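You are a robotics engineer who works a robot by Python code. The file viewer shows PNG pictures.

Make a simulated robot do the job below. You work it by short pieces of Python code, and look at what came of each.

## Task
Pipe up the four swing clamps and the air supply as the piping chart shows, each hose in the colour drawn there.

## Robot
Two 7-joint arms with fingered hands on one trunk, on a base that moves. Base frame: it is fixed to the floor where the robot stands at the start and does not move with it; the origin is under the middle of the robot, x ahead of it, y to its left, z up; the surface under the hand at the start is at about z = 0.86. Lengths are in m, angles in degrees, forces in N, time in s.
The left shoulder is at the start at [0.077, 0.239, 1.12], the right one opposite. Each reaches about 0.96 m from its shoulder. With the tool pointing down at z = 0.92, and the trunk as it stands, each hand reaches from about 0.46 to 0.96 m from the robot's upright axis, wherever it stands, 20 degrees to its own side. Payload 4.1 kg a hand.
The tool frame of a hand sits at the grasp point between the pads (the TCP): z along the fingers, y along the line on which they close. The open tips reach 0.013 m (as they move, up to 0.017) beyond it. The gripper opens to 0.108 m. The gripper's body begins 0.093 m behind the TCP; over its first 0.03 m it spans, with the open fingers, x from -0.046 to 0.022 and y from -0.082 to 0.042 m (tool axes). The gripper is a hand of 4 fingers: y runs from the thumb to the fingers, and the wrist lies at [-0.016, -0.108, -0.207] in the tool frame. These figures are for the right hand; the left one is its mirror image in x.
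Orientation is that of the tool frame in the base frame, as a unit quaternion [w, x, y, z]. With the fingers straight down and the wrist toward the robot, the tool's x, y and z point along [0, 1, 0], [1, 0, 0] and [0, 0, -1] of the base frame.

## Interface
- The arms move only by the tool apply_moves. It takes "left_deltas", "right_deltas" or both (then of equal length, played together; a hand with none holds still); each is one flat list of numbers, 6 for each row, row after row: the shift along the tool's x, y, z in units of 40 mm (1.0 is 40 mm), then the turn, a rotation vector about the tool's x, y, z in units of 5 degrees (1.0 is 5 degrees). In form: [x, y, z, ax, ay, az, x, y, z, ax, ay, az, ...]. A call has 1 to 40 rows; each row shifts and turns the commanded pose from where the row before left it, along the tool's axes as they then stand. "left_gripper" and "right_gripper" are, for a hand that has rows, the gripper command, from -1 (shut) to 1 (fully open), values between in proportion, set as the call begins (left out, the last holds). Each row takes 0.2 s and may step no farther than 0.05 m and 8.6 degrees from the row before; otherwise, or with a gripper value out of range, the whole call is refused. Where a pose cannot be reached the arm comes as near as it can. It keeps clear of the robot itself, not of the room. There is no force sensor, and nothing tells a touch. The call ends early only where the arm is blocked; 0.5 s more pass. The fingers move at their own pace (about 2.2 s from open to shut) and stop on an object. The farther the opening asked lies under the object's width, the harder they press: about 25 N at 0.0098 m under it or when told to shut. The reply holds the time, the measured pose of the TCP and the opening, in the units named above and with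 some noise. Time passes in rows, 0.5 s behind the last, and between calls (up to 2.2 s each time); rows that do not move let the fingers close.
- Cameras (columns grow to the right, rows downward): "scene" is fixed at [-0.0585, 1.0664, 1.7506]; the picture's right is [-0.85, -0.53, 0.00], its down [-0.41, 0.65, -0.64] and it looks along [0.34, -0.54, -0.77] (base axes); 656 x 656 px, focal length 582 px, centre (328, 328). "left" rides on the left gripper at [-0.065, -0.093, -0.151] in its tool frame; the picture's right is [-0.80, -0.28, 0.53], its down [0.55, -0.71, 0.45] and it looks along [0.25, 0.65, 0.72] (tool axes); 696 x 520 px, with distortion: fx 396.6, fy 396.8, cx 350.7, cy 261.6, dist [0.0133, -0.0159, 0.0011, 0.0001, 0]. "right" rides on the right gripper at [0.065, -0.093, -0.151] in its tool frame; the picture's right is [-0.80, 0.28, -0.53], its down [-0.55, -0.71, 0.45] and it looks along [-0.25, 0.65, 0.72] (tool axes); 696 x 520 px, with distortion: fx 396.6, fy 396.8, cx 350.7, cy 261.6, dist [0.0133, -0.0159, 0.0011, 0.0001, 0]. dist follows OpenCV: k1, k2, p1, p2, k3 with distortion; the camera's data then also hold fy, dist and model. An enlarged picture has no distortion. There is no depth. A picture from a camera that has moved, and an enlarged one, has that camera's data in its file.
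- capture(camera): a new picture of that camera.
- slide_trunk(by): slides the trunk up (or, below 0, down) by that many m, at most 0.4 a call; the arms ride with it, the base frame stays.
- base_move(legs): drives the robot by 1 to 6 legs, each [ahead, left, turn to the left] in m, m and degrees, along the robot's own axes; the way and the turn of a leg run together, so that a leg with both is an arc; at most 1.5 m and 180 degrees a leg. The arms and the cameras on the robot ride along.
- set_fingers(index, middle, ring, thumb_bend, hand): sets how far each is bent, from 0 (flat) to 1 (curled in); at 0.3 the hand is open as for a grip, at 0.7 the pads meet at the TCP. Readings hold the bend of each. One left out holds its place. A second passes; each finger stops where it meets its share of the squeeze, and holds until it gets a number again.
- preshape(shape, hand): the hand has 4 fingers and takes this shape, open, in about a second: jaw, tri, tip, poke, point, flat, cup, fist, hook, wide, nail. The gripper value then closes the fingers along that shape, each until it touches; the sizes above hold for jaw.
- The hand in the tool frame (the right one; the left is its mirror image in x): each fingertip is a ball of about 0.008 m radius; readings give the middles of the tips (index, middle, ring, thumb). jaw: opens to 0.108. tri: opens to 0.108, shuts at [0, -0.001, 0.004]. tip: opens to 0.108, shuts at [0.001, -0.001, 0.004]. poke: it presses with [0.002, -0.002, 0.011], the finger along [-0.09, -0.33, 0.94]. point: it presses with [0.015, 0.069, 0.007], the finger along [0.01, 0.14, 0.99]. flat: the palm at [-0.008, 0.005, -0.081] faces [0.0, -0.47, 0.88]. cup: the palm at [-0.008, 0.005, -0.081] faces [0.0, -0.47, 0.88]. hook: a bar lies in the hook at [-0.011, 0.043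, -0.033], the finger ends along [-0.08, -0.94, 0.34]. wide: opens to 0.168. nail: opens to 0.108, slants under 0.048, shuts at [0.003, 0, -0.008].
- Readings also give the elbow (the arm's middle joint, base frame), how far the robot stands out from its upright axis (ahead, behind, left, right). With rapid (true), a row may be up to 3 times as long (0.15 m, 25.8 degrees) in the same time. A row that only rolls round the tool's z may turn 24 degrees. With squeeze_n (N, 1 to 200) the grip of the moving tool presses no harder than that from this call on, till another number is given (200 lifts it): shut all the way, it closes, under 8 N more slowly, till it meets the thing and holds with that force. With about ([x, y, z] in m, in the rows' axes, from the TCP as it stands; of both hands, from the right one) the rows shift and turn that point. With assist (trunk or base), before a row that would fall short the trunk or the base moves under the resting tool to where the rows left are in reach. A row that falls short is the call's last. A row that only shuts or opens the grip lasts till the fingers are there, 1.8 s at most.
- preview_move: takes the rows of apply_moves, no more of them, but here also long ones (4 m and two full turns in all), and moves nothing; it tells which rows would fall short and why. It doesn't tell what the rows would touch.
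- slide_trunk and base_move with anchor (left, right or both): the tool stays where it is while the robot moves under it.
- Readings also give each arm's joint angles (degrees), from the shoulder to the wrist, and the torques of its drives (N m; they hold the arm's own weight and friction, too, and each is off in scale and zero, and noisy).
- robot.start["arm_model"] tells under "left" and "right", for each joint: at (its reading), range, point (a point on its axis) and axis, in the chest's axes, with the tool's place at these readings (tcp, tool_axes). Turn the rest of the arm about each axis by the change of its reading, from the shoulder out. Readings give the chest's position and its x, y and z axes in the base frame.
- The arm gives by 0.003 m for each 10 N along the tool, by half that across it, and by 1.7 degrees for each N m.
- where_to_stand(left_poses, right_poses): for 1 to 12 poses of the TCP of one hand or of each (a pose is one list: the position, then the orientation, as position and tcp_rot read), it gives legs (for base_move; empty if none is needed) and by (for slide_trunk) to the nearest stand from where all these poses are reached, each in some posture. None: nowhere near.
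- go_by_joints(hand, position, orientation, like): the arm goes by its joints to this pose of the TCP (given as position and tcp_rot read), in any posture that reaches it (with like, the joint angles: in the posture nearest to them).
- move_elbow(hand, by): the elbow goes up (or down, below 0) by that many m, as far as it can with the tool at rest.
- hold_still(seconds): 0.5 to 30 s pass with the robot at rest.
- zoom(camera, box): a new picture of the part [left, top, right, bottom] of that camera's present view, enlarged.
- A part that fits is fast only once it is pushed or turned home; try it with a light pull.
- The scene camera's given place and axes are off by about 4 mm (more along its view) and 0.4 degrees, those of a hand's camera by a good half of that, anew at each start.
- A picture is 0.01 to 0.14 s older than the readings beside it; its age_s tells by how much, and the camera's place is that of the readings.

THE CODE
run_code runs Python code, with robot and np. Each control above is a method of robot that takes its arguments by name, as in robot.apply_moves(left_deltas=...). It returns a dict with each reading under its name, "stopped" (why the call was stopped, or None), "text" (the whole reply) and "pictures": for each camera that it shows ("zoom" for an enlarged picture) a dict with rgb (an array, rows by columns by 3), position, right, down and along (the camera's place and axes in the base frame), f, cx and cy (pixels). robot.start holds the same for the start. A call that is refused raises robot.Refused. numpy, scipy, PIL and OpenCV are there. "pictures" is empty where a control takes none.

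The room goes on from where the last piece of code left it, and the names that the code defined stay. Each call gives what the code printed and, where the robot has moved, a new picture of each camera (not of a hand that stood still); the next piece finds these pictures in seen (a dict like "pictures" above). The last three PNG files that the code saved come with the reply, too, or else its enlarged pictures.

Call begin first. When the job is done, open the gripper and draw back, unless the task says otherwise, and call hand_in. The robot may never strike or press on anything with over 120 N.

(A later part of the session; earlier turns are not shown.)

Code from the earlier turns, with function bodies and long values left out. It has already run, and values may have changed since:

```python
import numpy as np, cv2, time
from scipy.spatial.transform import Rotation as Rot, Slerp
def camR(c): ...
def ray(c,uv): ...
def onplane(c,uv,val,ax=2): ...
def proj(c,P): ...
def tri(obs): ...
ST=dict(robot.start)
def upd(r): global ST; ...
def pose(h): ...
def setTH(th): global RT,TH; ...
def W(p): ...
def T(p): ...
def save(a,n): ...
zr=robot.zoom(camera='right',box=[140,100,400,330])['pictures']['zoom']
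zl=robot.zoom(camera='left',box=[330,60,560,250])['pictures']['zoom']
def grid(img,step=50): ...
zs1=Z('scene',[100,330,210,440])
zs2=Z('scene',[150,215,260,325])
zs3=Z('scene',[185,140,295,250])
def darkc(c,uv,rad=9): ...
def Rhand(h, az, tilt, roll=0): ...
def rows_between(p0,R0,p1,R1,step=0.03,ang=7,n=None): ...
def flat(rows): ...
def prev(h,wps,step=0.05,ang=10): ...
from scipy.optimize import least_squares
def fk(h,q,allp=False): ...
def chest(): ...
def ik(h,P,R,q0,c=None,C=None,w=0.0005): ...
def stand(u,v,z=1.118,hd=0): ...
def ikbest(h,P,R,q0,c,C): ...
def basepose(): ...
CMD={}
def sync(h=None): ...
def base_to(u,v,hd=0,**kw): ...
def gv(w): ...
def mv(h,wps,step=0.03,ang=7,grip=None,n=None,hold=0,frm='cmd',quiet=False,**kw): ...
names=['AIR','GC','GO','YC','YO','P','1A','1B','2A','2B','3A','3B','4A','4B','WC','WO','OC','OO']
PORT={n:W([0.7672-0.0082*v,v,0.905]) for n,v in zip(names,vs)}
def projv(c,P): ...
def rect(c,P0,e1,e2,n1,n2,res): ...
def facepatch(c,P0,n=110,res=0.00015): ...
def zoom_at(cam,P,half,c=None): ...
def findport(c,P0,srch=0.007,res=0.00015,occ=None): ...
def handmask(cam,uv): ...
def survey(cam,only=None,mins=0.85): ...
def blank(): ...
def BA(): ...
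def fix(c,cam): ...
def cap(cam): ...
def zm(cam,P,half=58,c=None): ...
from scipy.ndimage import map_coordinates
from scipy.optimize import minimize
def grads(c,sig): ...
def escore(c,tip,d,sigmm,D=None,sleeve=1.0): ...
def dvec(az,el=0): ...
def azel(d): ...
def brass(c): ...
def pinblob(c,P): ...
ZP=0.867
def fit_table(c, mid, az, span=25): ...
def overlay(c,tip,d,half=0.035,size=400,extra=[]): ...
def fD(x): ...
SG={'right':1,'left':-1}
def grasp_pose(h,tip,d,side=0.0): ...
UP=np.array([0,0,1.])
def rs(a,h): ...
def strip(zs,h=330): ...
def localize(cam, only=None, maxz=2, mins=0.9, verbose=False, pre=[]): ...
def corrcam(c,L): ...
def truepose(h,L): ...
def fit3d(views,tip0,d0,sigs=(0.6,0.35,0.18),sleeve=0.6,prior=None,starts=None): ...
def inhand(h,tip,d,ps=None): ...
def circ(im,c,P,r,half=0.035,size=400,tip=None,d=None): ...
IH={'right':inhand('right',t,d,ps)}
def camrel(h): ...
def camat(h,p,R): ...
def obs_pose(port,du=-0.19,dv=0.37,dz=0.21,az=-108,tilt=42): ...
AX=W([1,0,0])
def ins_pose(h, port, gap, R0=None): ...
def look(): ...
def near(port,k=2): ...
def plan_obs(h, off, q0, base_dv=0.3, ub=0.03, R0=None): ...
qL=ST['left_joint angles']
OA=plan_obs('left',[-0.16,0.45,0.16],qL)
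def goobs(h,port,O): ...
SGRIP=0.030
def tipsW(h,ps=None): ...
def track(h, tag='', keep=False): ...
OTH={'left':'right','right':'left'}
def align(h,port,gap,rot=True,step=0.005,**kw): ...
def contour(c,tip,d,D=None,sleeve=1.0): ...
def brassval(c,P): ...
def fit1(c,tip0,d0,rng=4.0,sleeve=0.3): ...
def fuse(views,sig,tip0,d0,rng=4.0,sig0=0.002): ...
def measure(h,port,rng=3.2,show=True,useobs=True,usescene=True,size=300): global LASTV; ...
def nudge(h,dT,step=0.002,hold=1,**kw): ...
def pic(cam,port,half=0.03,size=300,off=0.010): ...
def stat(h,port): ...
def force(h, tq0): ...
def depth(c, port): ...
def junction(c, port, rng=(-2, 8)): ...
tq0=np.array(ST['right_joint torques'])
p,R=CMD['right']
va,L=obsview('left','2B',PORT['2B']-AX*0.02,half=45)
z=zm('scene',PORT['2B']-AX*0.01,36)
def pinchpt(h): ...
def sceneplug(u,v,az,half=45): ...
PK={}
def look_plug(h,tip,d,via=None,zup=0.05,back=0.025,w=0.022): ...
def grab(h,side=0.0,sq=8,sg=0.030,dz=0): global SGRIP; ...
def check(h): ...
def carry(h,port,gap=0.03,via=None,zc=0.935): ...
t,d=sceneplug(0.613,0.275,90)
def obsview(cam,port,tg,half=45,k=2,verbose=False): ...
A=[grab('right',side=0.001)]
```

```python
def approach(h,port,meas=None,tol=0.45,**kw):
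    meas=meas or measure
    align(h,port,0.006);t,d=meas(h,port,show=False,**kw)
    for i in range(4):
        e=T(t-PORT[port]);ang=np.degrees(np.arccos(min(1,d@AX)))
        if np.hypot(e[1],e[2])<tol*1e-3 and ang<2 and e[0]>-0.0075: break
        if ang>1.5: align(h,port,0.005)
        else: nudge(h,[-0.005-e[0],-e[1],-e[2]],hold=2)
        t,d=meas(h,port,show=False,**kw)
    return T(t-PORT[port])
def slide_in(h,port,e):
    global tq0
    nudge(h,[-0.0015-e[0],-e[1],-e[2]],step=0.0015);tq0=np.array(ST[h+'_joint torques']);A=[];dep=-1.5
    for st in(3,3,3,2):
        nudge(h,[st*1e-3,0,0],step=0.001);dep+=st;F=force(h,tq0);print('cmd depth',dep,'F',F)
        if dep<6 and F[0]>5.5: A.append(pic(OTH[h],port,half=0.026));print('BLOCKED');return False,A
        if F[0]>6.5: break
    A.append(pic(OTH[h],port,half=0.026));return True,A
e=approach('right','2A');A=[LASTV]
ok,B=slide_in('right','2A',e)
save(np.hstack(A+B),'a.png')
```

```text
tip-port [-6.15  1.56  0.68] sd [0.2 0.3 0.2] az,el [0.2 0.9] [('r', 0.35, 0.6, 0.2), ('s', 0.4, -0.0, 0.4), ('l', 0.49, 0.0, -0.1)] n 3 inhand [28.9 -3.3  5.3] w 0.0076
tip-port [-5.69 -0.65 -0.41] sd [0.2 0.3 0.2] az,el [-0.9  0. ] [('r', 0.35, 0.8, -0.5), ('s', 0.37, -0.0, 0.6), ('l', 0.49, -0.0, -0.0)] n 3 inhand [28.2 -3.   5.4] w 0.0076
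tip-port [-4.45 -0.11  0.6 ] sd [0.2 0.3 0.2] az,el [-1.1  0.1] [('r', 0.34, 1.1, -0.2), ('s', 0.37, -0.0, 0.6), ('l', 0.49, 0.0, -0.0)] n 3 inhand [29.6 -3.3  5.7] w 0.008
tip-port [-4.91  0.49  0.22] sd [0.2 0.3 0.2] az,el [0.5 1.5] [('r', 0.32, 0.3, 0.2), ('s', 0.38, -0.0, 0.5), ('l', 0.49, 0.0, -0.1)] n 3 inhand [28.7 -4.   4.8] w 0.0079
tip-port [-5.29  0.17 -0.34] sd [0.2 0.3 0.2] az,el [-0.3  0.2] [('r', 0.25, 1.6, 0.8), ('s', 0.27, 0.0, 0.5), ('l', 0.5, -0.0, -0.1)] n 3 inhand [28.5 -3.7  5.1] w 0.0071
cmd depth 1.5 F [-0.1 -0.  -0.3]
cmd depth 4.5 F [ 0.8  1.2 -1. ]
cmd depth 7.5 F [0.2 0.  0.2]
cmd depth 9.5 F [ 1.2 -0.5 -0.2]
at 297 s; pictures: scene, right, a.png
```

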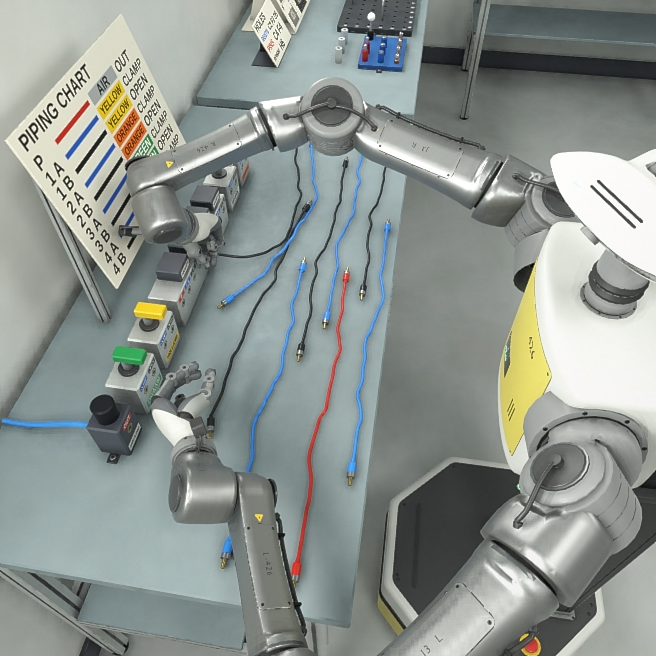

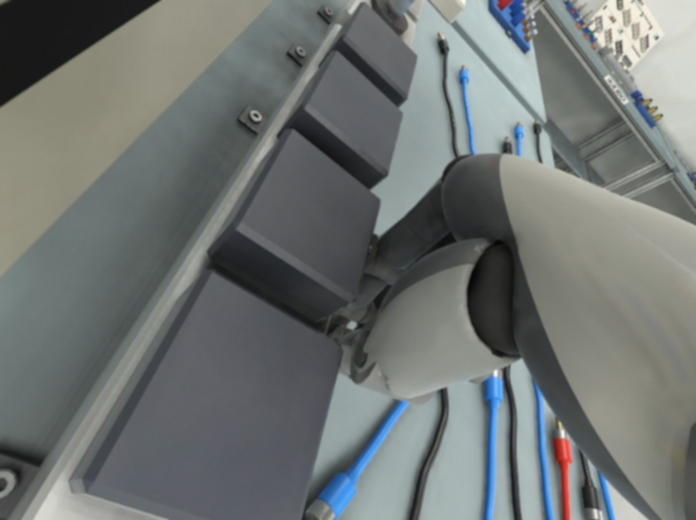

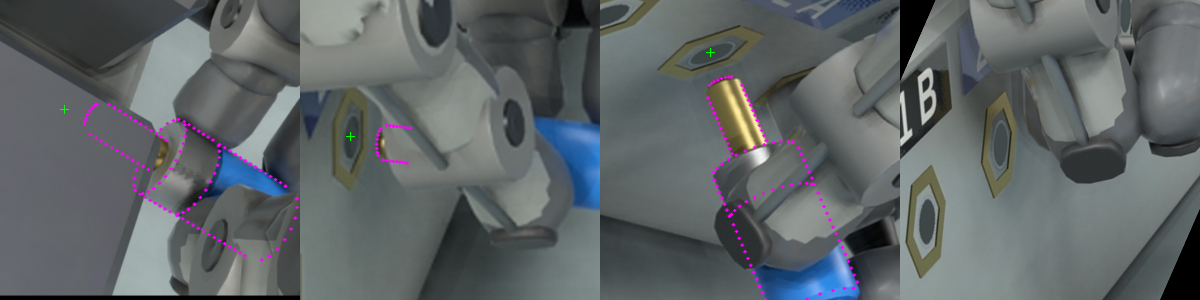

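```python
p,R=CMD['right'];mv('right',[(p+W([-0.02,0,0.005]),R),(p+W([-0.04,0,0.04]),R)],step=0.01,quiet=True)
print(T(onplane(cap('scene'),(221,305),ZP)),T(onplane(cap('scene'),(233,297),ZP)))
t,d=sceneplug(*T(onplane(cap('scene'),(222,305),ZP))[:2],60)
A=[look_plug('right',t,d)]
def grab(h,side=0.0,sq=8,sg=0.031,pre=7,hard=22):
    global SGRIP
    t,d=PK[h];SGRIP=sg;p,R=grasp_pose(h,t,d,side)
    if not mv(h,[(p+UP*0.022,R),(p+UP*0.007,R)],step=0.01,frm='meas',hold=1,quiet=True): return None
    tq=np.array(ST[h+'_joint torques']);nudge(h,[0,0,-0.007],step=0.003)
    for i in range(5):
        F=force(h,tq)
        if -F[2]>pre-1.5: break
        nudge(h,[0,0,-0.0012])
    print('press',F,'steps',i,'tips z',tipsW(h)[:,2],end=' ')
    def sqz(n,k): upd(robot.apply_moves(**{h+'_deltas':[0]*6*k,h+'_gripper':-1,'squeeze_n':n}));print('| sq',n,'w',ST[h+'_grip_width'],force(h,tq)[2],end=' ')
    sqz(8,4)
    if hard: sqz(hard,3);sqz(sq,5)
    print()
    mv(h,[(p+UP*0.016,R)],step=0.004,quiet=True);mv(h,[(p+UP*0.04,R)],step=0.008,hold=1,quiet=True)
    IH[h]=(np.array([SG[h]*sg,-0.003,0.0055]),np.array([SG[h]*0.999,-0.03,-0.01]))
    return check(h)
A.append(grab('right'))
save(np.hstack(A),'a.png')
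```

```text
[0.7041 0.2545 0.867 ] [0.6857 0.2291 0.867 ]
scene: tip [0.7084 0.2634 0.867 ] az 57.5 0.63
own: tip [0.7075 0.2628 0.867 ] az 57.9 0.61 q [ 107.   60. -109.  102. -109.   69.  -78.]
press [ 1.5  0.7 -6.7] steps 2 tips z [0.8698 0.8699 0.8711] | sq 8 w 0.0084 -6.8 | sq 22 w 0.006 -6.6 | sq 8 w 0.0071 -7.0 
held? score 0.11 tip [27.9  0.1  2.9] dir [ 0.988 -0.14   0.051] w 0.0002 [ 4.1  3.8 -7.2]
at 312 s; pictures: scene, right, a.png
```

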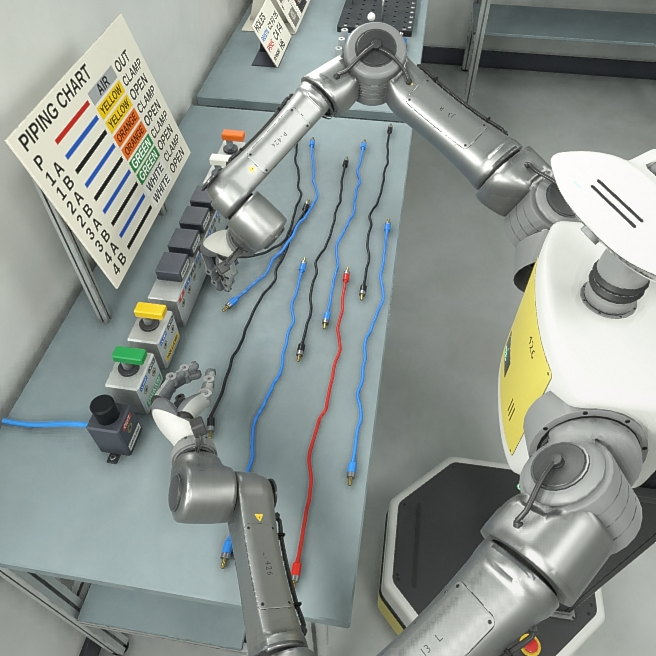

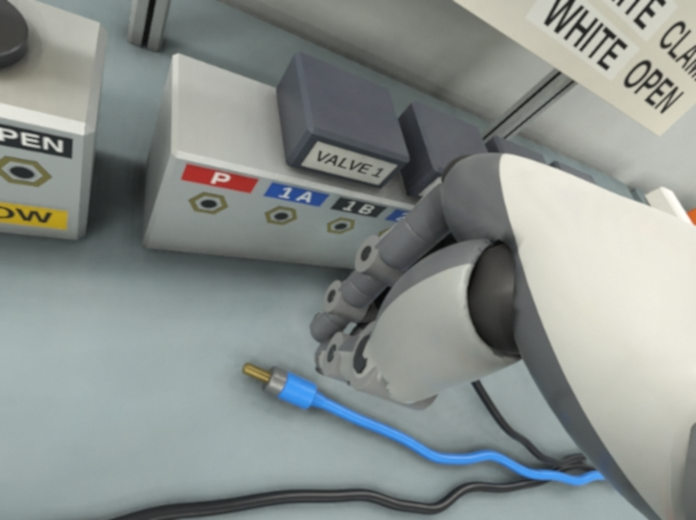

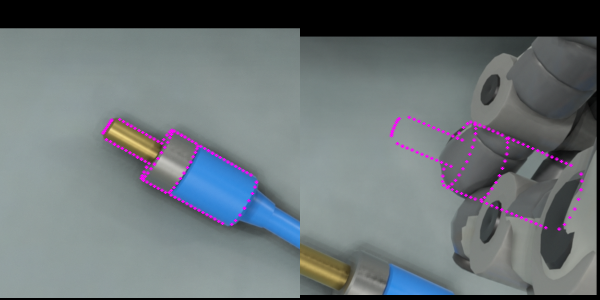

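```python
t,d=sceneplug(*T(onplane(cap('scene'),(226,308),ZP))[:2],60)
A=[];look_plug('right',t,d,zup=0.045);t,d=PK['right'];h='right'
def shot(P,half=0.028,size=280):
    out=[]
    for cam in('left','scene'):
        c0=cap(cam);hp=max(24,half*1.4*c0['f']/np.linalg.norm(P-c0['position']));c=zm(cam,P,hp,c0);ce=proj(c,P);k=size/(2*half*c['f']/np.linalg.norm(P-c['position']))
        a=proj(c,P+UP*0.01)-ce;ang=np.arctan2(a[1],a[0])+np.pi/2;Rm=k*np.array([[np.cos(ang),np.sin(ang)],[-np.sin(ang),np.cos(ang)]])
        out.append(cv2.warpAffine(c['rgb'],np.c_[Rm,size/2-Rm@ce],(size,size)))
    return np.vstack(out)
SGRIP=0.0275;p,R=grasp_pose(h,t,d,0);G=t-d*0.025+UP*0.005
mv(h,[(p+UP*0.022,R),(p+UP*0.007,R)],step=0.01,frm='meas',hold=1,quiet=True)
tq=np.array(ST[h+'_joint torques']);nudge(h,[0,0,-0.008],step=0.003);print(force(h,tq),tipsW(h)[:,2]);A.append(shot(G))
def ft(h): return np.round(np.array(ST[h+'_fingertips'])[[0,1,3]].ravel()*1000,1)
upd(robot.apply_moves(right_deltas=[0]*6*5,right_gripper=-1,squeeze_n=6));print(force(h,tq),ST['right_grip_width'],ft(h));A.append(shot(G))
nudge(h,[0,0,0.005],step=0.001);print(force(h,tq),ST['right_grip_width'],ft(h));A.append(shot(G))
nudge(h,[0,0,0.007],step=0.002);print(force(h,tq),ST['right_grip_width'],ft(h));A.append(shot(G+UP*0.008))
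save(np.hstack(A),'a.png')
```

```text
scene: tip [0.6961 0.2694 0.867 ] az 62.8 0.62
own: tip [0.6947 0.2679 0.867 ] az 63.2 0.61 q [ 106.   62. -108.  104. -111.   66.  -82.]
[ 0.4  0.8 -5.8] [0.8692 0.8684 0.8703]
[ 0.9  1.  -6.3] 0.0074 [  9.5   9.5   5.2  -8.4  11.3   4.1   0.8 -15.5   3.1]
[0.1 0.1 0.1] 0.0073 [  9.5   9.5   5.2  -8.4  11.3   4.1   0.8 -15.5   3.1]
[-0.1  0.   0.2] 0.0073 [  9.5   9.5   5.2  -8.4  11.3   4.1   0.8 -15.5   3.1]
at 321 s; pictures: scene, right, a.png
```

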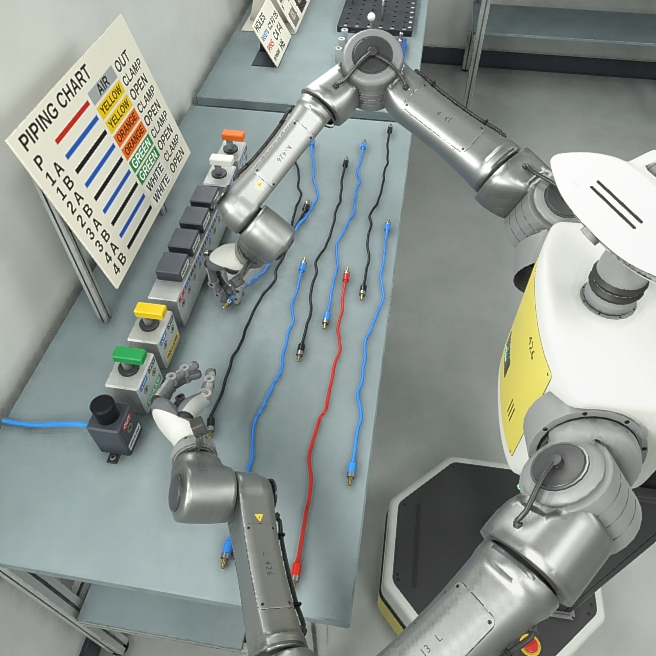

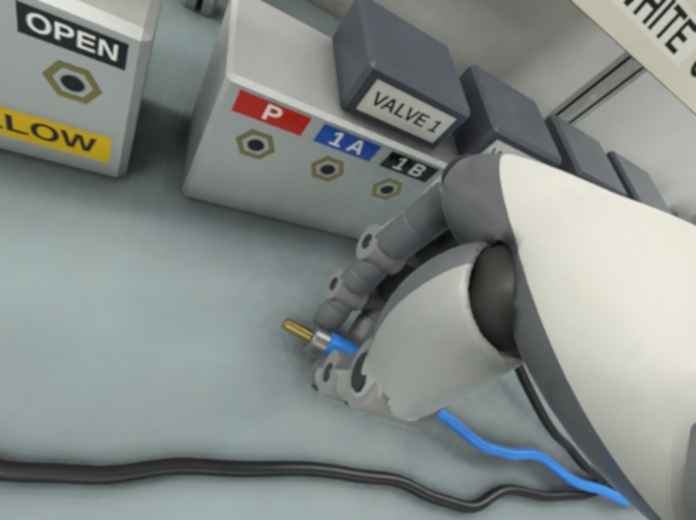

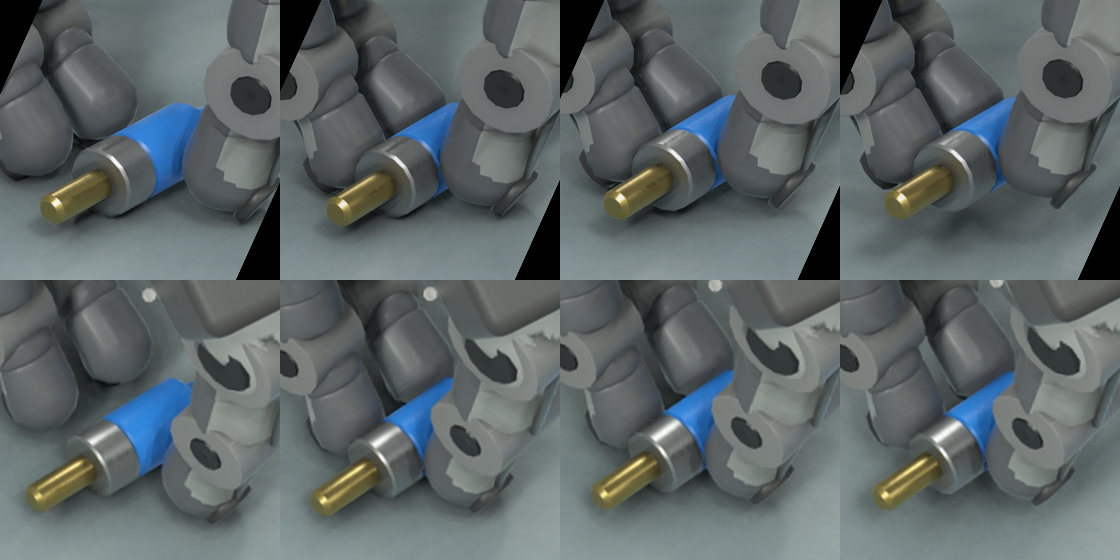

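```python
IH[h]=(np.array([0.0275,-0.003,0.0055]),np.array([0.999,-0.03,0]))
def meas_free(h):
    ps=pose(h);tg=ps[0]+ps[1]@IH[h][0];dg=ps[1]@IH[h][1]
    views=[zm(h,tg-dg*0.005,75),zm('scene',tg-dg*0.01,36)];t,d,res,F,sd=fuse(views,[(0.2,0.2),(0.2,0.2)],tg,dg,3.2);a,b=inhand(h,t,d);IH[h]=(a,b)
    print(ST['t'],'tip',np.round(a*1000,1),'grip pt',np.round((a-b*0.028)*1000,1),'dir',np.round(b,3),res,'px',np.round(proj(cap(h),F[0][0]),1),'w',ST[h+'_grip_width'],ft(h))
meas_free(h)
for sq in(6,10,14,14,8,8):
    p,R=CMD[h];mv(h,[(p+UP*0.002,R),(p,R)],step=0.0005,quiet=True,grip=-1,squeeze_n=sq);print(sq,end=' ');meas_free(h)
blank()
```

```text
320.7 tip [28.2 -2.9  7.2] grip pt [ 0.2 -1.5  7. ] dir [ 0.999 -0.049  0.007] [('r', 0.55, 0.2, 0.0), ('s', 0.54, -0.2, -0.0)] px [283.6 322.2] w 0.0073 [  9.5   9.5   5.2  -8.4  11.3   4.1   0.8 -15.5   3.1]
6 322.8 tip [27.9 -2.4  7.9] grip pt [-0.1 -0.8  7.8] dir [ 0.998 -0.055  0.003] [('r', 0.55, 0.1, 0.0), ('s', 0.54, -0.1, -0.0)] px [283.9 322.4] w 0.0073 [  9.5   9.5   5.2  -8.4  11.3   4.1   0.8 -15.5   3.1]
10 324.9 tip [27.  -0.6  9.4] grip pt [-1.   0.2  9.6] dir [ 1.    -0.027 -0.009] [('r', 0.54, -0.3, -0.2), ('s', 0.53, 0.3, 0.2)] px [285.6 320.7] w 0.0063 [  9.5   9.5   5.2  -8.4  11.3   4.1   0.1 -14.6   3.1]
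14 327.4 tip [27.4 -2.6  8.4] grip pt [-0.6 -2.   8.4] dir [ 1.    -0.023 -0.001] [('r', 0.54, -0.4, -0.1), ('s', 0.53, 0.4, 0.1)] px [285.4 321.4] w 0.006 [  9.5   9.5   5.2  -9.7  11.    4.5   0.1 -14.6   3.1]
14 329.9 tip [27.6 -2.3  8.9] grip pt [-0.4 -1.5  8.9] dir [ 1.    -0.03   0.002] [('r', 0.54, -0.4, -0.2), ('s', 0.53, 0.4, 0.2)] px [284.8 321.2] w 0.0051 [  9.5   9.5   5.2  -9.7  10.7   3.9  -0.1 -14.3   4.7]
8 332.4 tip [28.5 -1.9  8.6] grip pt [ 0.5 -1.5  8.7] dir [ 1.    -0.014 -0.001] [('r', 0.53, -0.6, -0.2), ('s', 0.54, 0.6, 0.2)] px [285.7 320.9] w 0.0066 [  9.5   9.5   5.2  -9.7  10.7   3.9  -0.1 -14.3   4.7]
8 334.9 tip [25.2  0.1 10.2] grip pt [-2.8  0.7  9.9] dir [ 1.    -0.019  0.011] [('r', 0.55, -0.6, -0.3), ('s', 0.54, 0.6, 0.3)] px [285.  321.5] w 0.0057 [  9.5   9.5   5.2  -9.7  10.7   3.9  -0.1 -14.3   4.7]
at 335 s; pictures: scene, x.png
```

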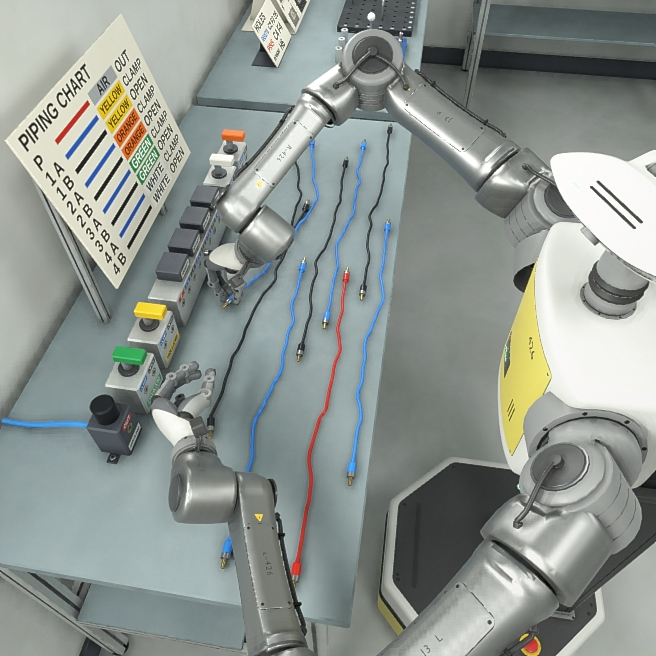

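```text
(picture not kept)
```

```python
OH=plan_obs('left',[-0.12,0.37,0.37],qL)
OBS={'left':{'A':OA,'H':OH}};WHERE={'left':'A','right':None}
def goview(o,port,k):
    O=OBS[o][k];ok=mv(o,[(PORT[port]+O[0],O[1])],step=0.035,ang=7,hold=3,quiet=True);WHERE[o]=k;return ok
def obsview(cam,port,tg,half=45,k=2,verbose=False):
    c=cap(cam);z=zm(cam,(tg+PORT[port])/2,half,c)
    L=localize(cam,only=near(port,k+1),pre=[z],verbose=verbose,mins=0.78,maxz=1)
    return corrcam(z,L),L
def ownshift(a,b):
    f=lambda c:np.sqrt(c['rgb'].astype('f4').mean(2))
    A_,B_=f(a),f(b);sl=(slice(0,520),slice(0,290) if a['cam']=='right' else slice(406,696))
    return np.round(cv2.phaseCorrelate(cv2.GaussianBlur(A_[sl],(0,0),1),cv2.GaussianBlur(B_[sl],(0,0),1),cv2.createHanningWindow((290,520),cv2.CV_32F))[0],1)
def measure2(h,port,rng=3.2,show=False,both=True,size=300):
    global LASTV
    o=OTH[h];ps=pose(h);tg=ps[0]+ps[1]@IH[h][0];dg=ps[1]@IH[h][1]
    views=[zm(h,tg-dg*0.005,75)];sig=[(0.9,0.9)];ns=[];c0=cap(h)
    order=[WHERE[o]]+([{'A':'H','H':'A'}[WHERE[o]]] if both else [])
    for i,k in enumerate(order):
        if i: goview(o,port,k)
        va,L=obsview(o,port,tg);ns.append(L['n'])
        if k=='H': va['tiponly']=0.006
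        views.append(va);sig.append((0.12,0.4) if L['n']>=1 else (1,1))
    t,d,res,F,sd=fuse(views,sig,tg,dg,rng);IH[h]=inhand(h,t,d)
    print('tip-port',np.round(T(t-PORT[port])*1000,2),'sd',np.round(sd,1),'az,el',np.round(azel(d),1),res,order,ns,'inhand',np.round(IH[h][0]*1000,1),'w',ST[h+'_grip_width'],'drift px',ownshift(c0,cap(h)) if both else '')
    LASTV=np.hstack([overlay(c,f[0],f[1],half=0.025,size=size,extra=[PORT[port]]) for c,f in zip(views,F)])
    return t,d
IH[h]=(np.array([0.0283,-0.003,0.0066]),np.array([0.999,-0.03,-0.01]))
A=[carry('right','2A',gap=0.02)]
measure2('right','2A',rng=4);A.append(LASTV)
align('right','2A',0.005);measure2('right','2A');B=[A[0]*0,LASTV]
save(np.vstack([np.hstack(A),np.hstack(B)]),'a.png')
```

```text
[-0.12, 0.37, 0.37] tcp [0.6033 0.3111 1.0987] uv [481. 112.] turn [ 7. 37.  4.] [ 86.  55. -57. 104. 116. -70.  82.] 0.0 40 4 elbow [0.4372 0.7356 1.1973]
right at [0.7138 0.1868 0.9159] err mm [ 0.8  0.5 -0.7] deg [0.1 0.1 0.4] w 0.0059 q [ 103.   46. -110.   72.  -89.   94.  -49.]
held? score 0.57 tip [29.9 -1.9  6.4] dir [ 0.998 -0.055  0.003] w 0.0059 [ 10.1  11.8 -14.3]
tip-port [-18.32  -0.55  -0.49] sd [0.4 0.9 0.3] az,el [1.8 0.1] [('r', 0.56, -0.1, 0.3), ('l', 0.45, -0.0, 0.3), ('l', 0.67, 0.5, -2.5)] ['A', 'H'] [5, 0] inhand [29.3 -2.   6.3] w 0.006 drift px [-0.8  0.4]
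tip-port [-5.31  1.41  0.66] sd [0.4 0.8 0.3] az,el [0.1 1. ] [('r', 0.45, 0.0, -0.6), ('l', 0.7, 0.6, -1.8), ('l', 0.49, -0.0, 0.4)] ['H', 'A'] [0, 3] inhand [28.  -3.1  7.4] w 0.006 drift px [-0.  -0.3]
at 348 s; pictures: scene, right, a.png
```

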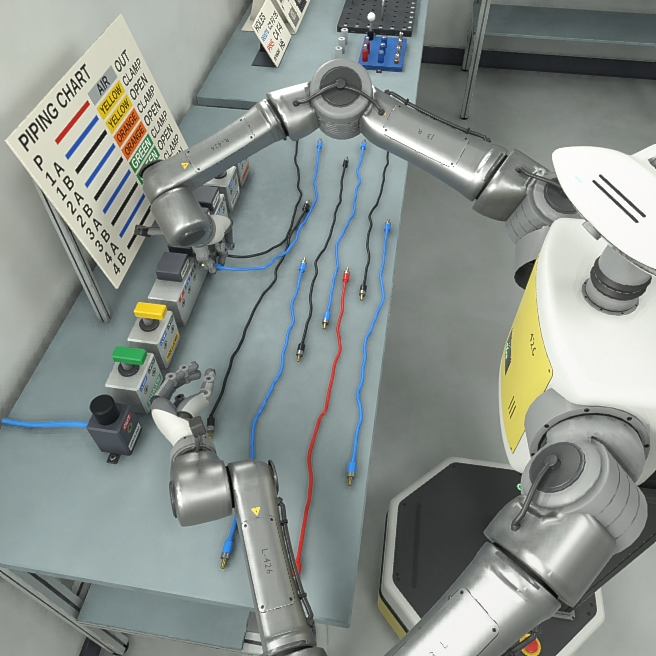

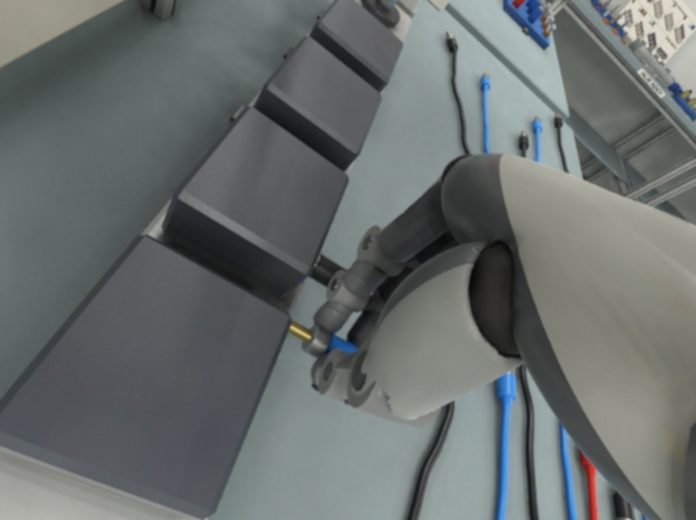

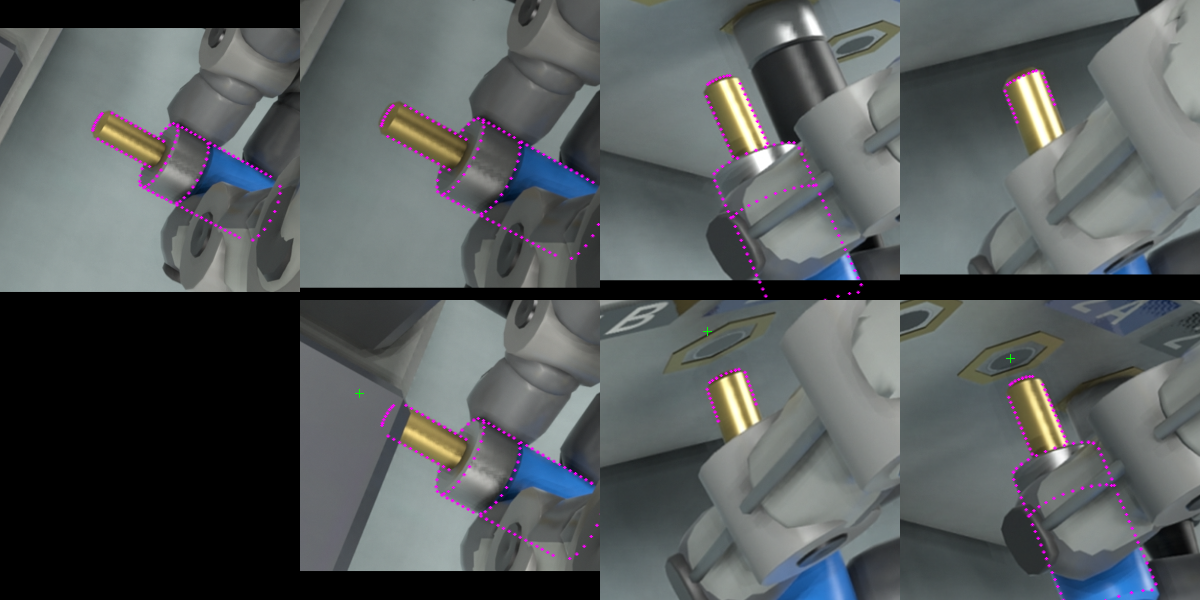

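```python
_findport=findport
def findport(c,P0,srch=0.007,res=0.00015):
    w=c['position']-P0;gr=abs(w@AX)/np.linalg.norm(w)
    s=min(0.016,max(srch,0.0035/max(gr,0.05)))
    return _findport(c,P0,s,0.0002 if s>0.009 else res)
t,d=measure2('right','2A');A=[LASTV];e=T(t-PORT['2A'])
nudge('right',[-0.0035-e[0],-e[1],-e[2]],hold=2)
t,d=measure2('right','2A');A.append(LASTV);e=T(t-PORT['2A'])
save(np.vstack(A),'a.png')
```

```text
tip-port [-5.02  1.76  0.86] sd [0.3 0.3 0.2] az,el [0.1 1.4] [('r', 0.46, 0.2, -1.1), ('l', 0.5, -0.0, -0.1), ('l', 0.69, 0.0, 0.3)] ['A', 'H'] [3, 2] inhand [28.2 -3.8  7.2] w 0.006 drift px [-0.5  0.6]
tip-port [-3.76 -1.8  -0.32] sd [0.3 0.3 0.2] az,el [-0.2  1.5] [('r', 0.43, -1.5, -1.2), ('l', 0.71, 0.1, 0.3), ('l', 0.5, -0.1, -0.0)] ['H', 'A'] [2, 3] inhand [27.7 -2.4  5.4] w 0.006 drift px [ 1.2 -2.1]
at 354 s; pictures: scene, a.png
```

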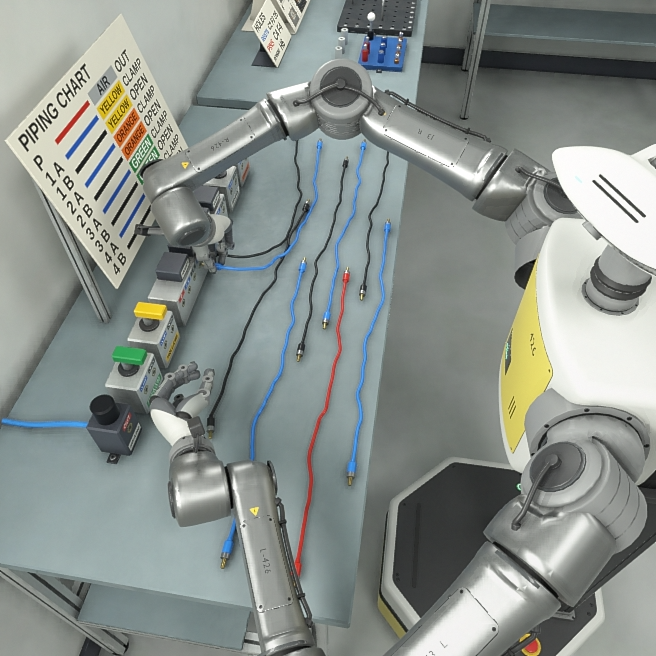

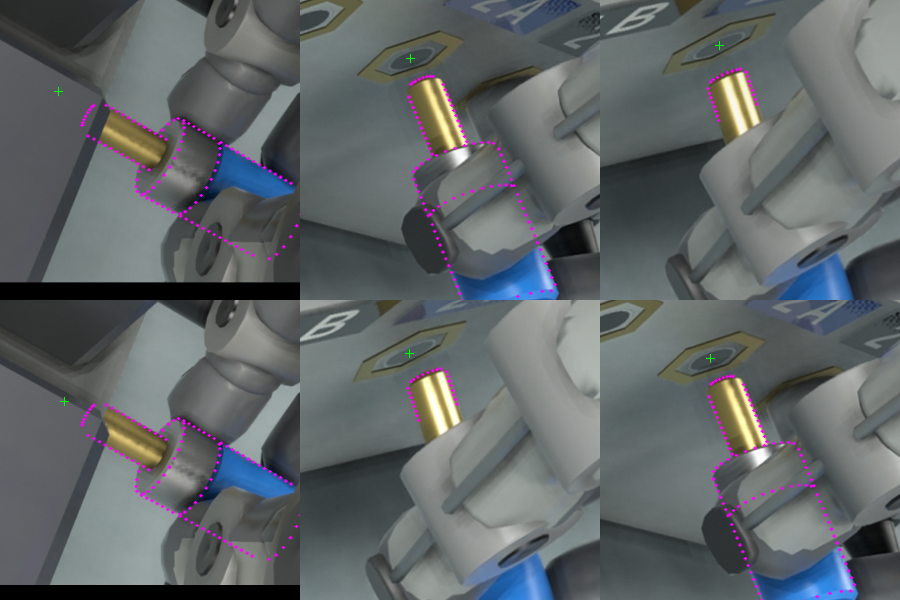

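```python
cs=cap('scene')
def relT(P,o): return np.round((T(P)-o)*1000,1)
UF=float(np.mean([T(PORT[n])[0] for n in names]));ZF=float(np.mean([PORT[n][2] for n in names]))
def cen(a,b): return np.array([UF,(T(PORT[a])[1]+T(PORT[b])[1])/2,ZF])
zs2f,zrf,zlf,zs1f=fix(zs2,'scene'),fix(zr,'right'),fix(zl,'left'),fix(zs1,'scene')
for a,b in(((88,221),(264,67)),((222,235),(347,124)),((176,352),(299,176)),((32,335),(214,112))):
    for z_ in (None,): P,e=tri([(zs2f,a),(zrf,b)]);print('valve1',relT(P,cen('1A','1B')),np.round(e,4))
for a,b in(((104,96),(205,197)),((271,115),(243,249)),((240,182),(210,271)),((76,152),(173,220))):
    P,e=tri([(zs1f,a),(zlf,b)]);print('arm',relT(P,cen('GC','GO')),np.round(e,4))
for a,b in(((316,143),(308,259)),((216,347),(203,339)),((33,323),(166,291))):
    P,e=tri([(zs1f,a),(zlf,b)]);print('body',relT(P,cen('GC','GO')),np.round(e,4))
c=cap('left');L=localize('left',mins=0.85,maxz=3,verbose=True)
VA=[corrcam(zm('left',W(cen('1A','1B')+[0.025,0,0.04]),80),L),corrcam(zm('left',W(cen('YC','YO')+[0.025,0,0.05]),110),L),corrcam(zm('left',W(cen('GC','GO')+[0.025,0,0.05]),160),L)]
save(strip(VA,400),'a.png')
```

```text
valve1 [25.5 17.4 89. ] [0.0072 0.0072]
valve1 [ 12.7 -21.1  73.4] [0.0153 0.0153]
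valve1 [ 33.7 -15.2  12.3] [0.0069 0.0069]
valve1 [42.4 30.8 40. ] [0.0172 0.0172]
arm [ 42.  -10.7  75.9] [0.0002 0.0002]
arm [ -6.3 -12.2  72.4] [0.0021 0.0021]
arm [-4.1  8.8 70.5] [0.0008 0.0008]
arm [41.  10.4 77.5] [0.0003 0.0003]
body [  1.2 -36.8  29.7] [0.0007 0.0007]
body [ 5.2 34.5 25.2] [0.0005 0.0005]
body [56.6 37.8 28.7] [0.0014 0.0014]
left ['AIR', 'YO', 'P', '1A', '1B'] corr [0.69 1.44 0.33] [ 0.02 -0.    0.05] res 0.037
at 354 s; pictures: a.png
```

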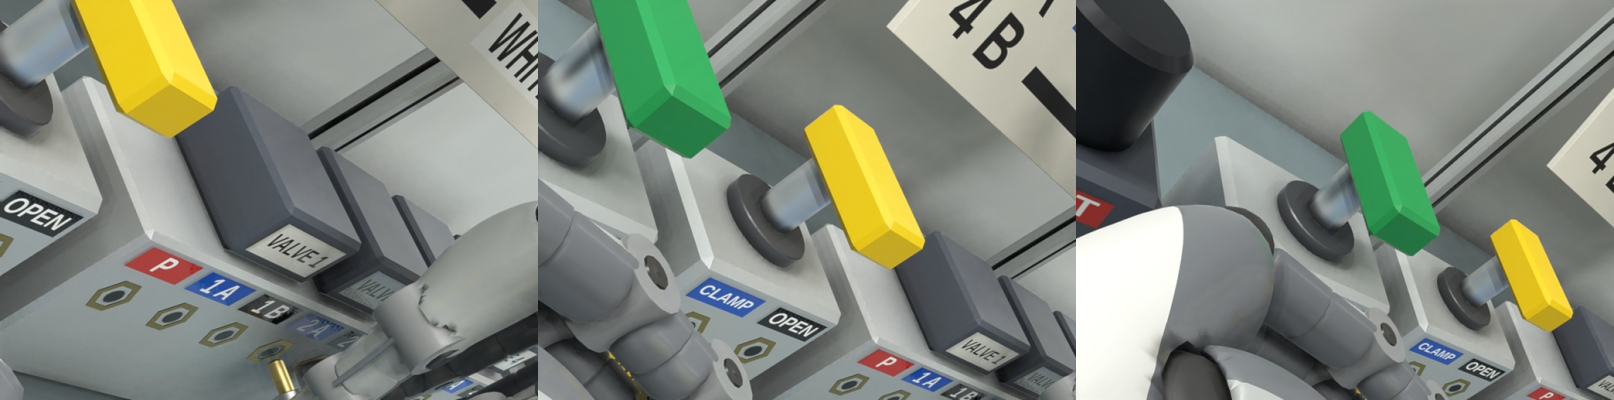

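```python
for a,b in(((32,335),(264,67)),((88,221),(347,124)),((222,235),(299,176)),((176,345),(214,112))):
    P,e=tri([(zs2f,a),(zrf,b)]);print('valve1',relT(P,cen('1A','1B')),np.round(e,4))
from scipy.spatial import ConvexHull
import itertools
def _unit():
    V=[(s,k) for s in itertools.product((-1,1),repeat=3) for k in range(3)]
    def vert(s,k,hs,c): return np.array([s[i]*(hs[i]-(0 if i==k else c)) for i in range(3)])
    X=np.array([vert(s,k,(1,1,1),0.2) for s,k in V]);H=ConvexHull(X);eq=np.unique(np.round(H.equations,4),axis=0)
    on=np.abs(X@eq[:,:3].T+eq[:,3])<1e-3;E=[]
    for i in range(24):
        for j in range(i):
            f=np.nonzero(on[i]&on[j])[0]
            if len(f)==2 and np.linalg.norm(X[i]-X[j])>0.8: E.append((i,j,eq[f[0],:3],eq[f[1],:3]))
    S=np.array([s for s,k in V],float);K=np.array([[0 if i==k else 1 for i in range(3)] for s,k in V],float)
    return S,K,E
US,UK,UE=_unit()
# boxes in mm from the ports' line: u0,u1,half width,z0,z1,chamfer
BOX={'valve':[5,55,28,28,55,3],'arm':[-8,44,12,60,77,3],'body':[0,60,40,-50,29,3],'man':[0,60,168,-50,29,3],'air':[0,50,26,-50,29,3]}
def boxes(B=None):
    B=B or BOX;o=[]
    for k in '1234': o.append(('valve',cen(k+'A',k+'B')))
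    for k in 'GYWO': o+=[('arm',cen(k+'C',k+'O')),('body',cen(k+'C',k+'O'))]
    o+=[('man',cen('P','4B')),('air',cen('AIR','AIR'))]
    return [(n,c+np.array([B[n][0]+B[n][1],0,B[n][3]+B[n][4]])/2000,np.array([(B[n][1]-B[n][0])/2,B[n][2],(B[n][4]-B[n][3])/2])/1000,B[n][5]/1000) for n,c in o]
def edgepts(c,B=None,kinds=None,step=0.003,around=None,rad=0.09):
    C=T(c['position']);P=[];Tn=[];bx=boxes(B);own=[]
    for bi,(n,ce,hs,ch) in enumerate(bx):
        if kinds and n not in kinds: continue
        if around is not None and abs(ce[1]-around)>rad+hs[1]: continue
        X=ce+US*(hs-UK*ch)
        for i,j,n1,n2 in UE:
            if max((C-X[i])@n1,(C-X[i])@n2)<=0: continue
            if max(X[i][2],X[j][2])<ce[2] and n!='arm': continue
            m=max(2,int(round((2*(np.array([BOX[n][1]-BOX[n][0],2*BOX[n][2],BOX[n][4]-BOX[n][3]])/2000)[np.argmax(np.abs(X[i]-X[j]))])/step)))
            s=np.linspace(0.08,0.92,m)[:,None];P.append(X[i]+(X[j]-X[i])*s);Tn.append(np.tile((X[j]-X[i])/np.linalg.norm(X[j]-X[i]),(m,1)));own+=[bi]*m
    P=np.vstack(P);Tn=np.vstack(Tn);own=np.array(own);ok=np.ones(len(P),bool);D=C-P
    for bi,(n,ce,hs,ch) in enumerate(bx):
        with np.errstate(all='ignore'):
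            t1=(ce-hs+0.0007-P)/D;t2=(ce+hs-0.0007-P)/D
        lo=np.minimum(t1,t2).max(1);hi=np.maximum(t1,t2).min(1);ok&=~((hi>np.maximum(lo,0))&(own!=bi))
    if around is not None: ok&=np.abs(P[:,1]-around)<rad
    P=P[ok]@RT.T;Tn=Tn[ok]@RT.T;ok=(P-c['position'])@c['along']>0.03;P,Tn=P[ok],Tn[ok]
    uv=projv(c,P);H,Wd=c['rgb'].shape[:2];ok=(uv[:,0]>3)&(uv[:,0]<Wd-3)&(uv[:,1]>3)&(uv[:,1]<H-3)
    return P[ok],Tn[ok]
def edgescore(c,P,Tn,sig,sat=0.04):
    G=grads(c,sig);uv=projv(c,P);t=projv(c,P+Tn*1e-4)-uv;t/=np.linalg.norm(t,axis=1)[:,None]+1e-12;n=np.c_[-t[:,1],t[:,0]]
    g=[map_coordinates(G[...,i],[uv[:,1],uv[:,0]],order=1,cval=0) for i in range(3)]
    a=g[0]*n[:,0]**2+2*g[1]*n[:,0]*n[:,1]+g[2]*n[:,1]**2;m=np.sqrt(np.maximum(2*a-g[0]-g[2],0));return m/(m+sat)
def drawedges(c,P):
    im=c['rgb'].copy()
    for p in projv(c,P): cv2.circle(im,tuple(np.round(p*4).astype(int)),4,(255,0,255),-1,cv2.LINE_AA,2)
    return im
VS=[zs1f,zs2f,fix(zs3,'scene'),zm('scene',W(cen('AIR','AIR')+[0.025,0,0.02]),55)]
save(np.vstack([strip([drawedges(c,edgepts(c)[0]) for c in VS[:3]],535)[:,:1600],strip([drawedges(c,edgepts(c)[0]) for c in VA],400)[:,:1600]]),'a.png')
```

```text
valve1 [54.9 27.2 51.9] [0.0005 0.0005]
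valve1 [ 53.1 -23.6  55.3] [0.0005 0.0005]
valve1 [  4.5 -21.5  55.5] [0.002 0.002]
valve1 [ 5.  28.3 55.5] [0.0003 0.0003]
at 354 s; pictures: a.png
```

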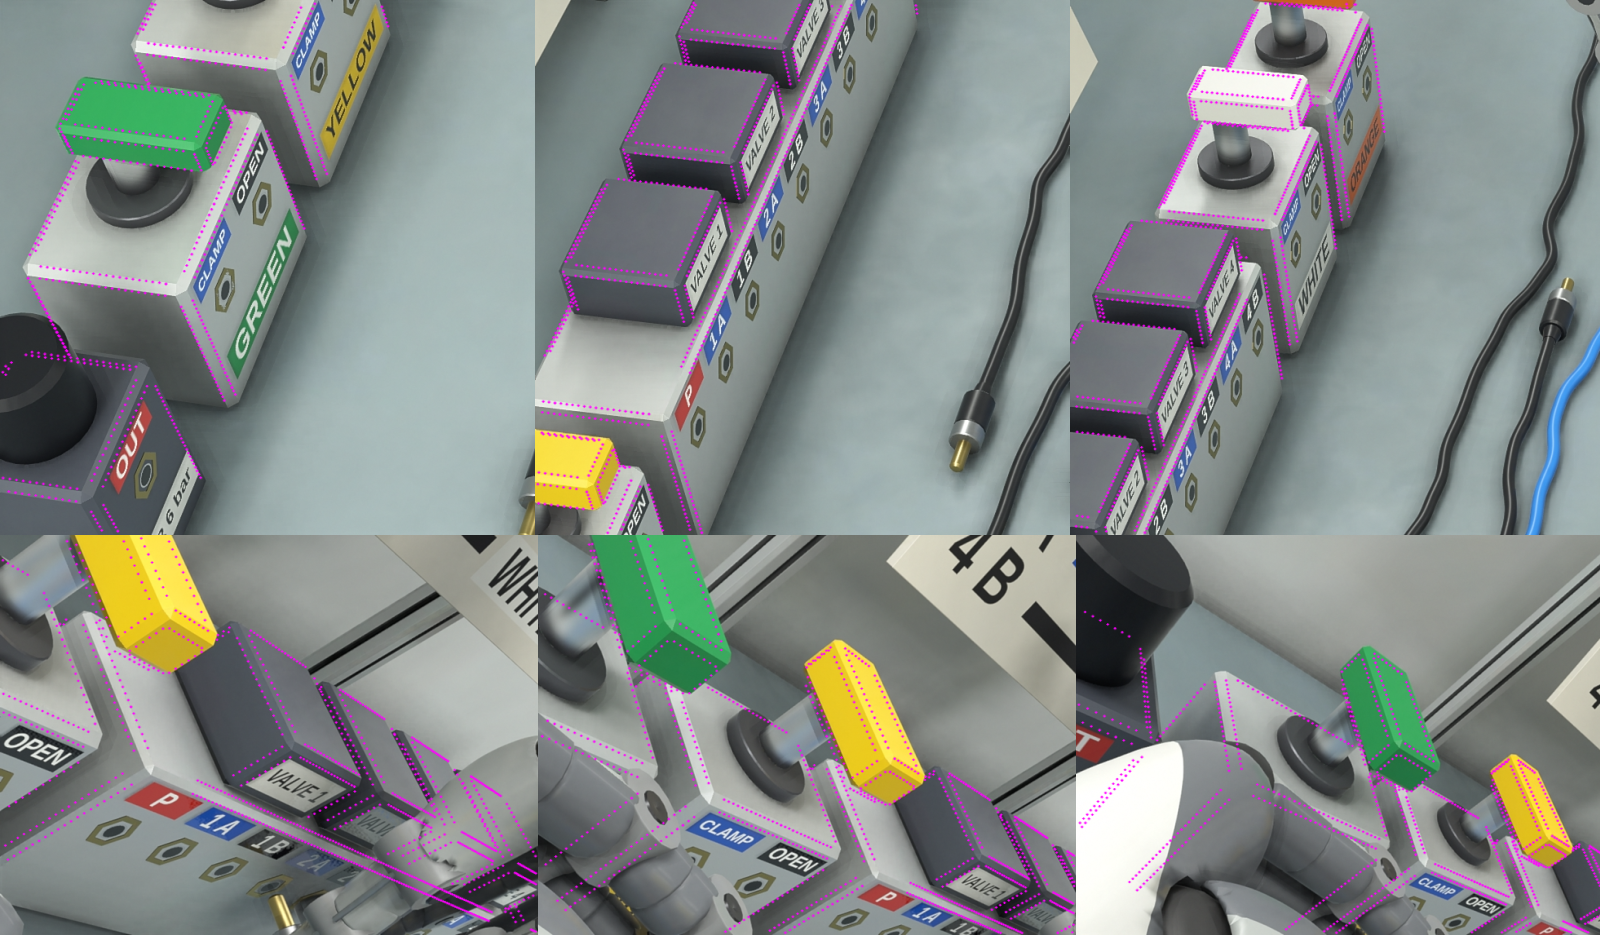

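```python
def loc_still(z):
    o=[]
    for n in names:
        if (PORT[n]-z['position'])@z['along']<0.05: continue
        uv=proj(z,PORT[n])
        if 30<uv[0]<z['rgb'].shape[1]-30 and 30<uv[1]<z['rgb'].shape[0]-30:
            u2,s=findport(z,PORT[n],0.006)
            if s>0.88: d=camR(z).T@ray(z,u2)[1];o.append((n,d[:2]/d[2]))
    R0=camR(z);p0=z['position'];tcp=p0+R0@np.array([0,0.038,0.185])
    def f(x):
        Re=Rot.from_rotvec(np.radians(x[3:])).as_matrix();p=tcp+Re@(p0-tcp)+x[:3]*1e-3;R=Re@R0;res=[]
        for n,d in o: X=(PORT[n]-p)@R;res+=list((X[:2]/X[2]-d)*X[2]/0.00004)
        return np.r_[res,x[:3]/0.8,x[3:]/0.08]
    x=least_squares(f,np.zeros(6),loss='soft_l1').x;print(len(o),x)
    return corrcam(z,dict(Re=Rot.from_rotvec(np.radians(x[3:])).as_matrix(),tcp=tcp,dt=x[:3]*1e-3))
VV=VS+VA+[loc_still(zrf),loc_still(zlf)]
def mmsig(c,mm):
    P=W([UF,0.3,ZF]);o,d=ray(c,(c['rgb'].shape[1]/2,c['rgb'].shape[0]/2));dist=abs((0.95-o[2])/d[2]);return max(0.8,round(mm*1e-3*c['f']/min(dist,1.3),1))
def tot(B,kind,mm):
    s=0;n=0
    for c in VV:
        try: P,Tn=edgepts(c,B,[kind])
        except ValueError: continue
        if len(P): e=edgescore(c,P,Tn,mmsig(c,mm));s+=e.sum();n+=len(e)
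    return s/max(n,1)
t0=time.time()
BOX={'valve':[4,56,29,29,55,3],'arm':[-8,44,12,60,77,3],'body':[0,60,38,-50,29,3],'man':[0,60,168,-50,29,3],'air':[0,50,26,-50,29,3]}
for kind in BOX:
    idx=[0,1,2,4,5]+([3] if kind=='arm' else [])
    for mm,rg,st in((0.6,4,0.5),(0.4,2,0.5),(0.25,0.6,0.2)):
        for i in idx:
            r_=rg if i!=5 else min(rg,1.5)
            best=[]
            for dv in np.arange(-r_,r_+1e-6,st):
                B={k:list(v) for k,v in BOX.items()};B[kind][i]+=dv;best.append((tot(B,kind,mm),dv))
            BOX[kind][i]=round(BOX[kind][i]+max(best)[1],2)
    def fb(x):
        B={k:list(v) for k,v in BOX.items()}
        for i,a in zip(idx,x):B[kind][i]+=a
        return -tot(B,kind,0.25)
    s=minimize(fb,np.zeros(len(idx)),method='Nelder-Mead',options=dict(initial_simplex=np.vstack([np.zeros(len(idx)),np.eye(len(idx))*0.4]),maxfev=120,xatol=0.03))
    for i,a in zip(idx,s.x):BOX[kind][i]=round(float(BOX[kind][i]+a),2)
    print(kind,BOX[kind],round(-s.fun,3),round(time.time()-t0))
save(np.vstack([strip([drawedges(c,edgepts(c)[0]) for c in (VS[0],VS[1],VS[3])],535)[:,:1600],strip([drawedges(c,edgepts(c)[0]) for c in (VV[4],VV[7],VV[8])],400)[:,:1600]]),'a.png')
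```

```text
6 [ 0.4268 -0.4309 -0.8164 -0.052  -0.0032 -0.1159]
7 [ 1.7905  0.6948 -0.2985 -0.0424 -0.057  -0.049 ]
valve [5.1, 56.54, 28.29, 29, 54.14, 2.71] 0.44 12
arm [-7.61, 44.42, 12.23, 61.82, 77.84, 2.0] 0.738 28
body [0.26, 60.03, 40.01, -50, 29.94, 3.02] 0.513 40
man [0.13, 60.15, 165.44, -50, 28.13, 2.07] 0.61 46
air [-1.42, 54.52, 27.83, -50, 29.55, 1.36] 0.362 52
at 354 s; pictures: a.png
```

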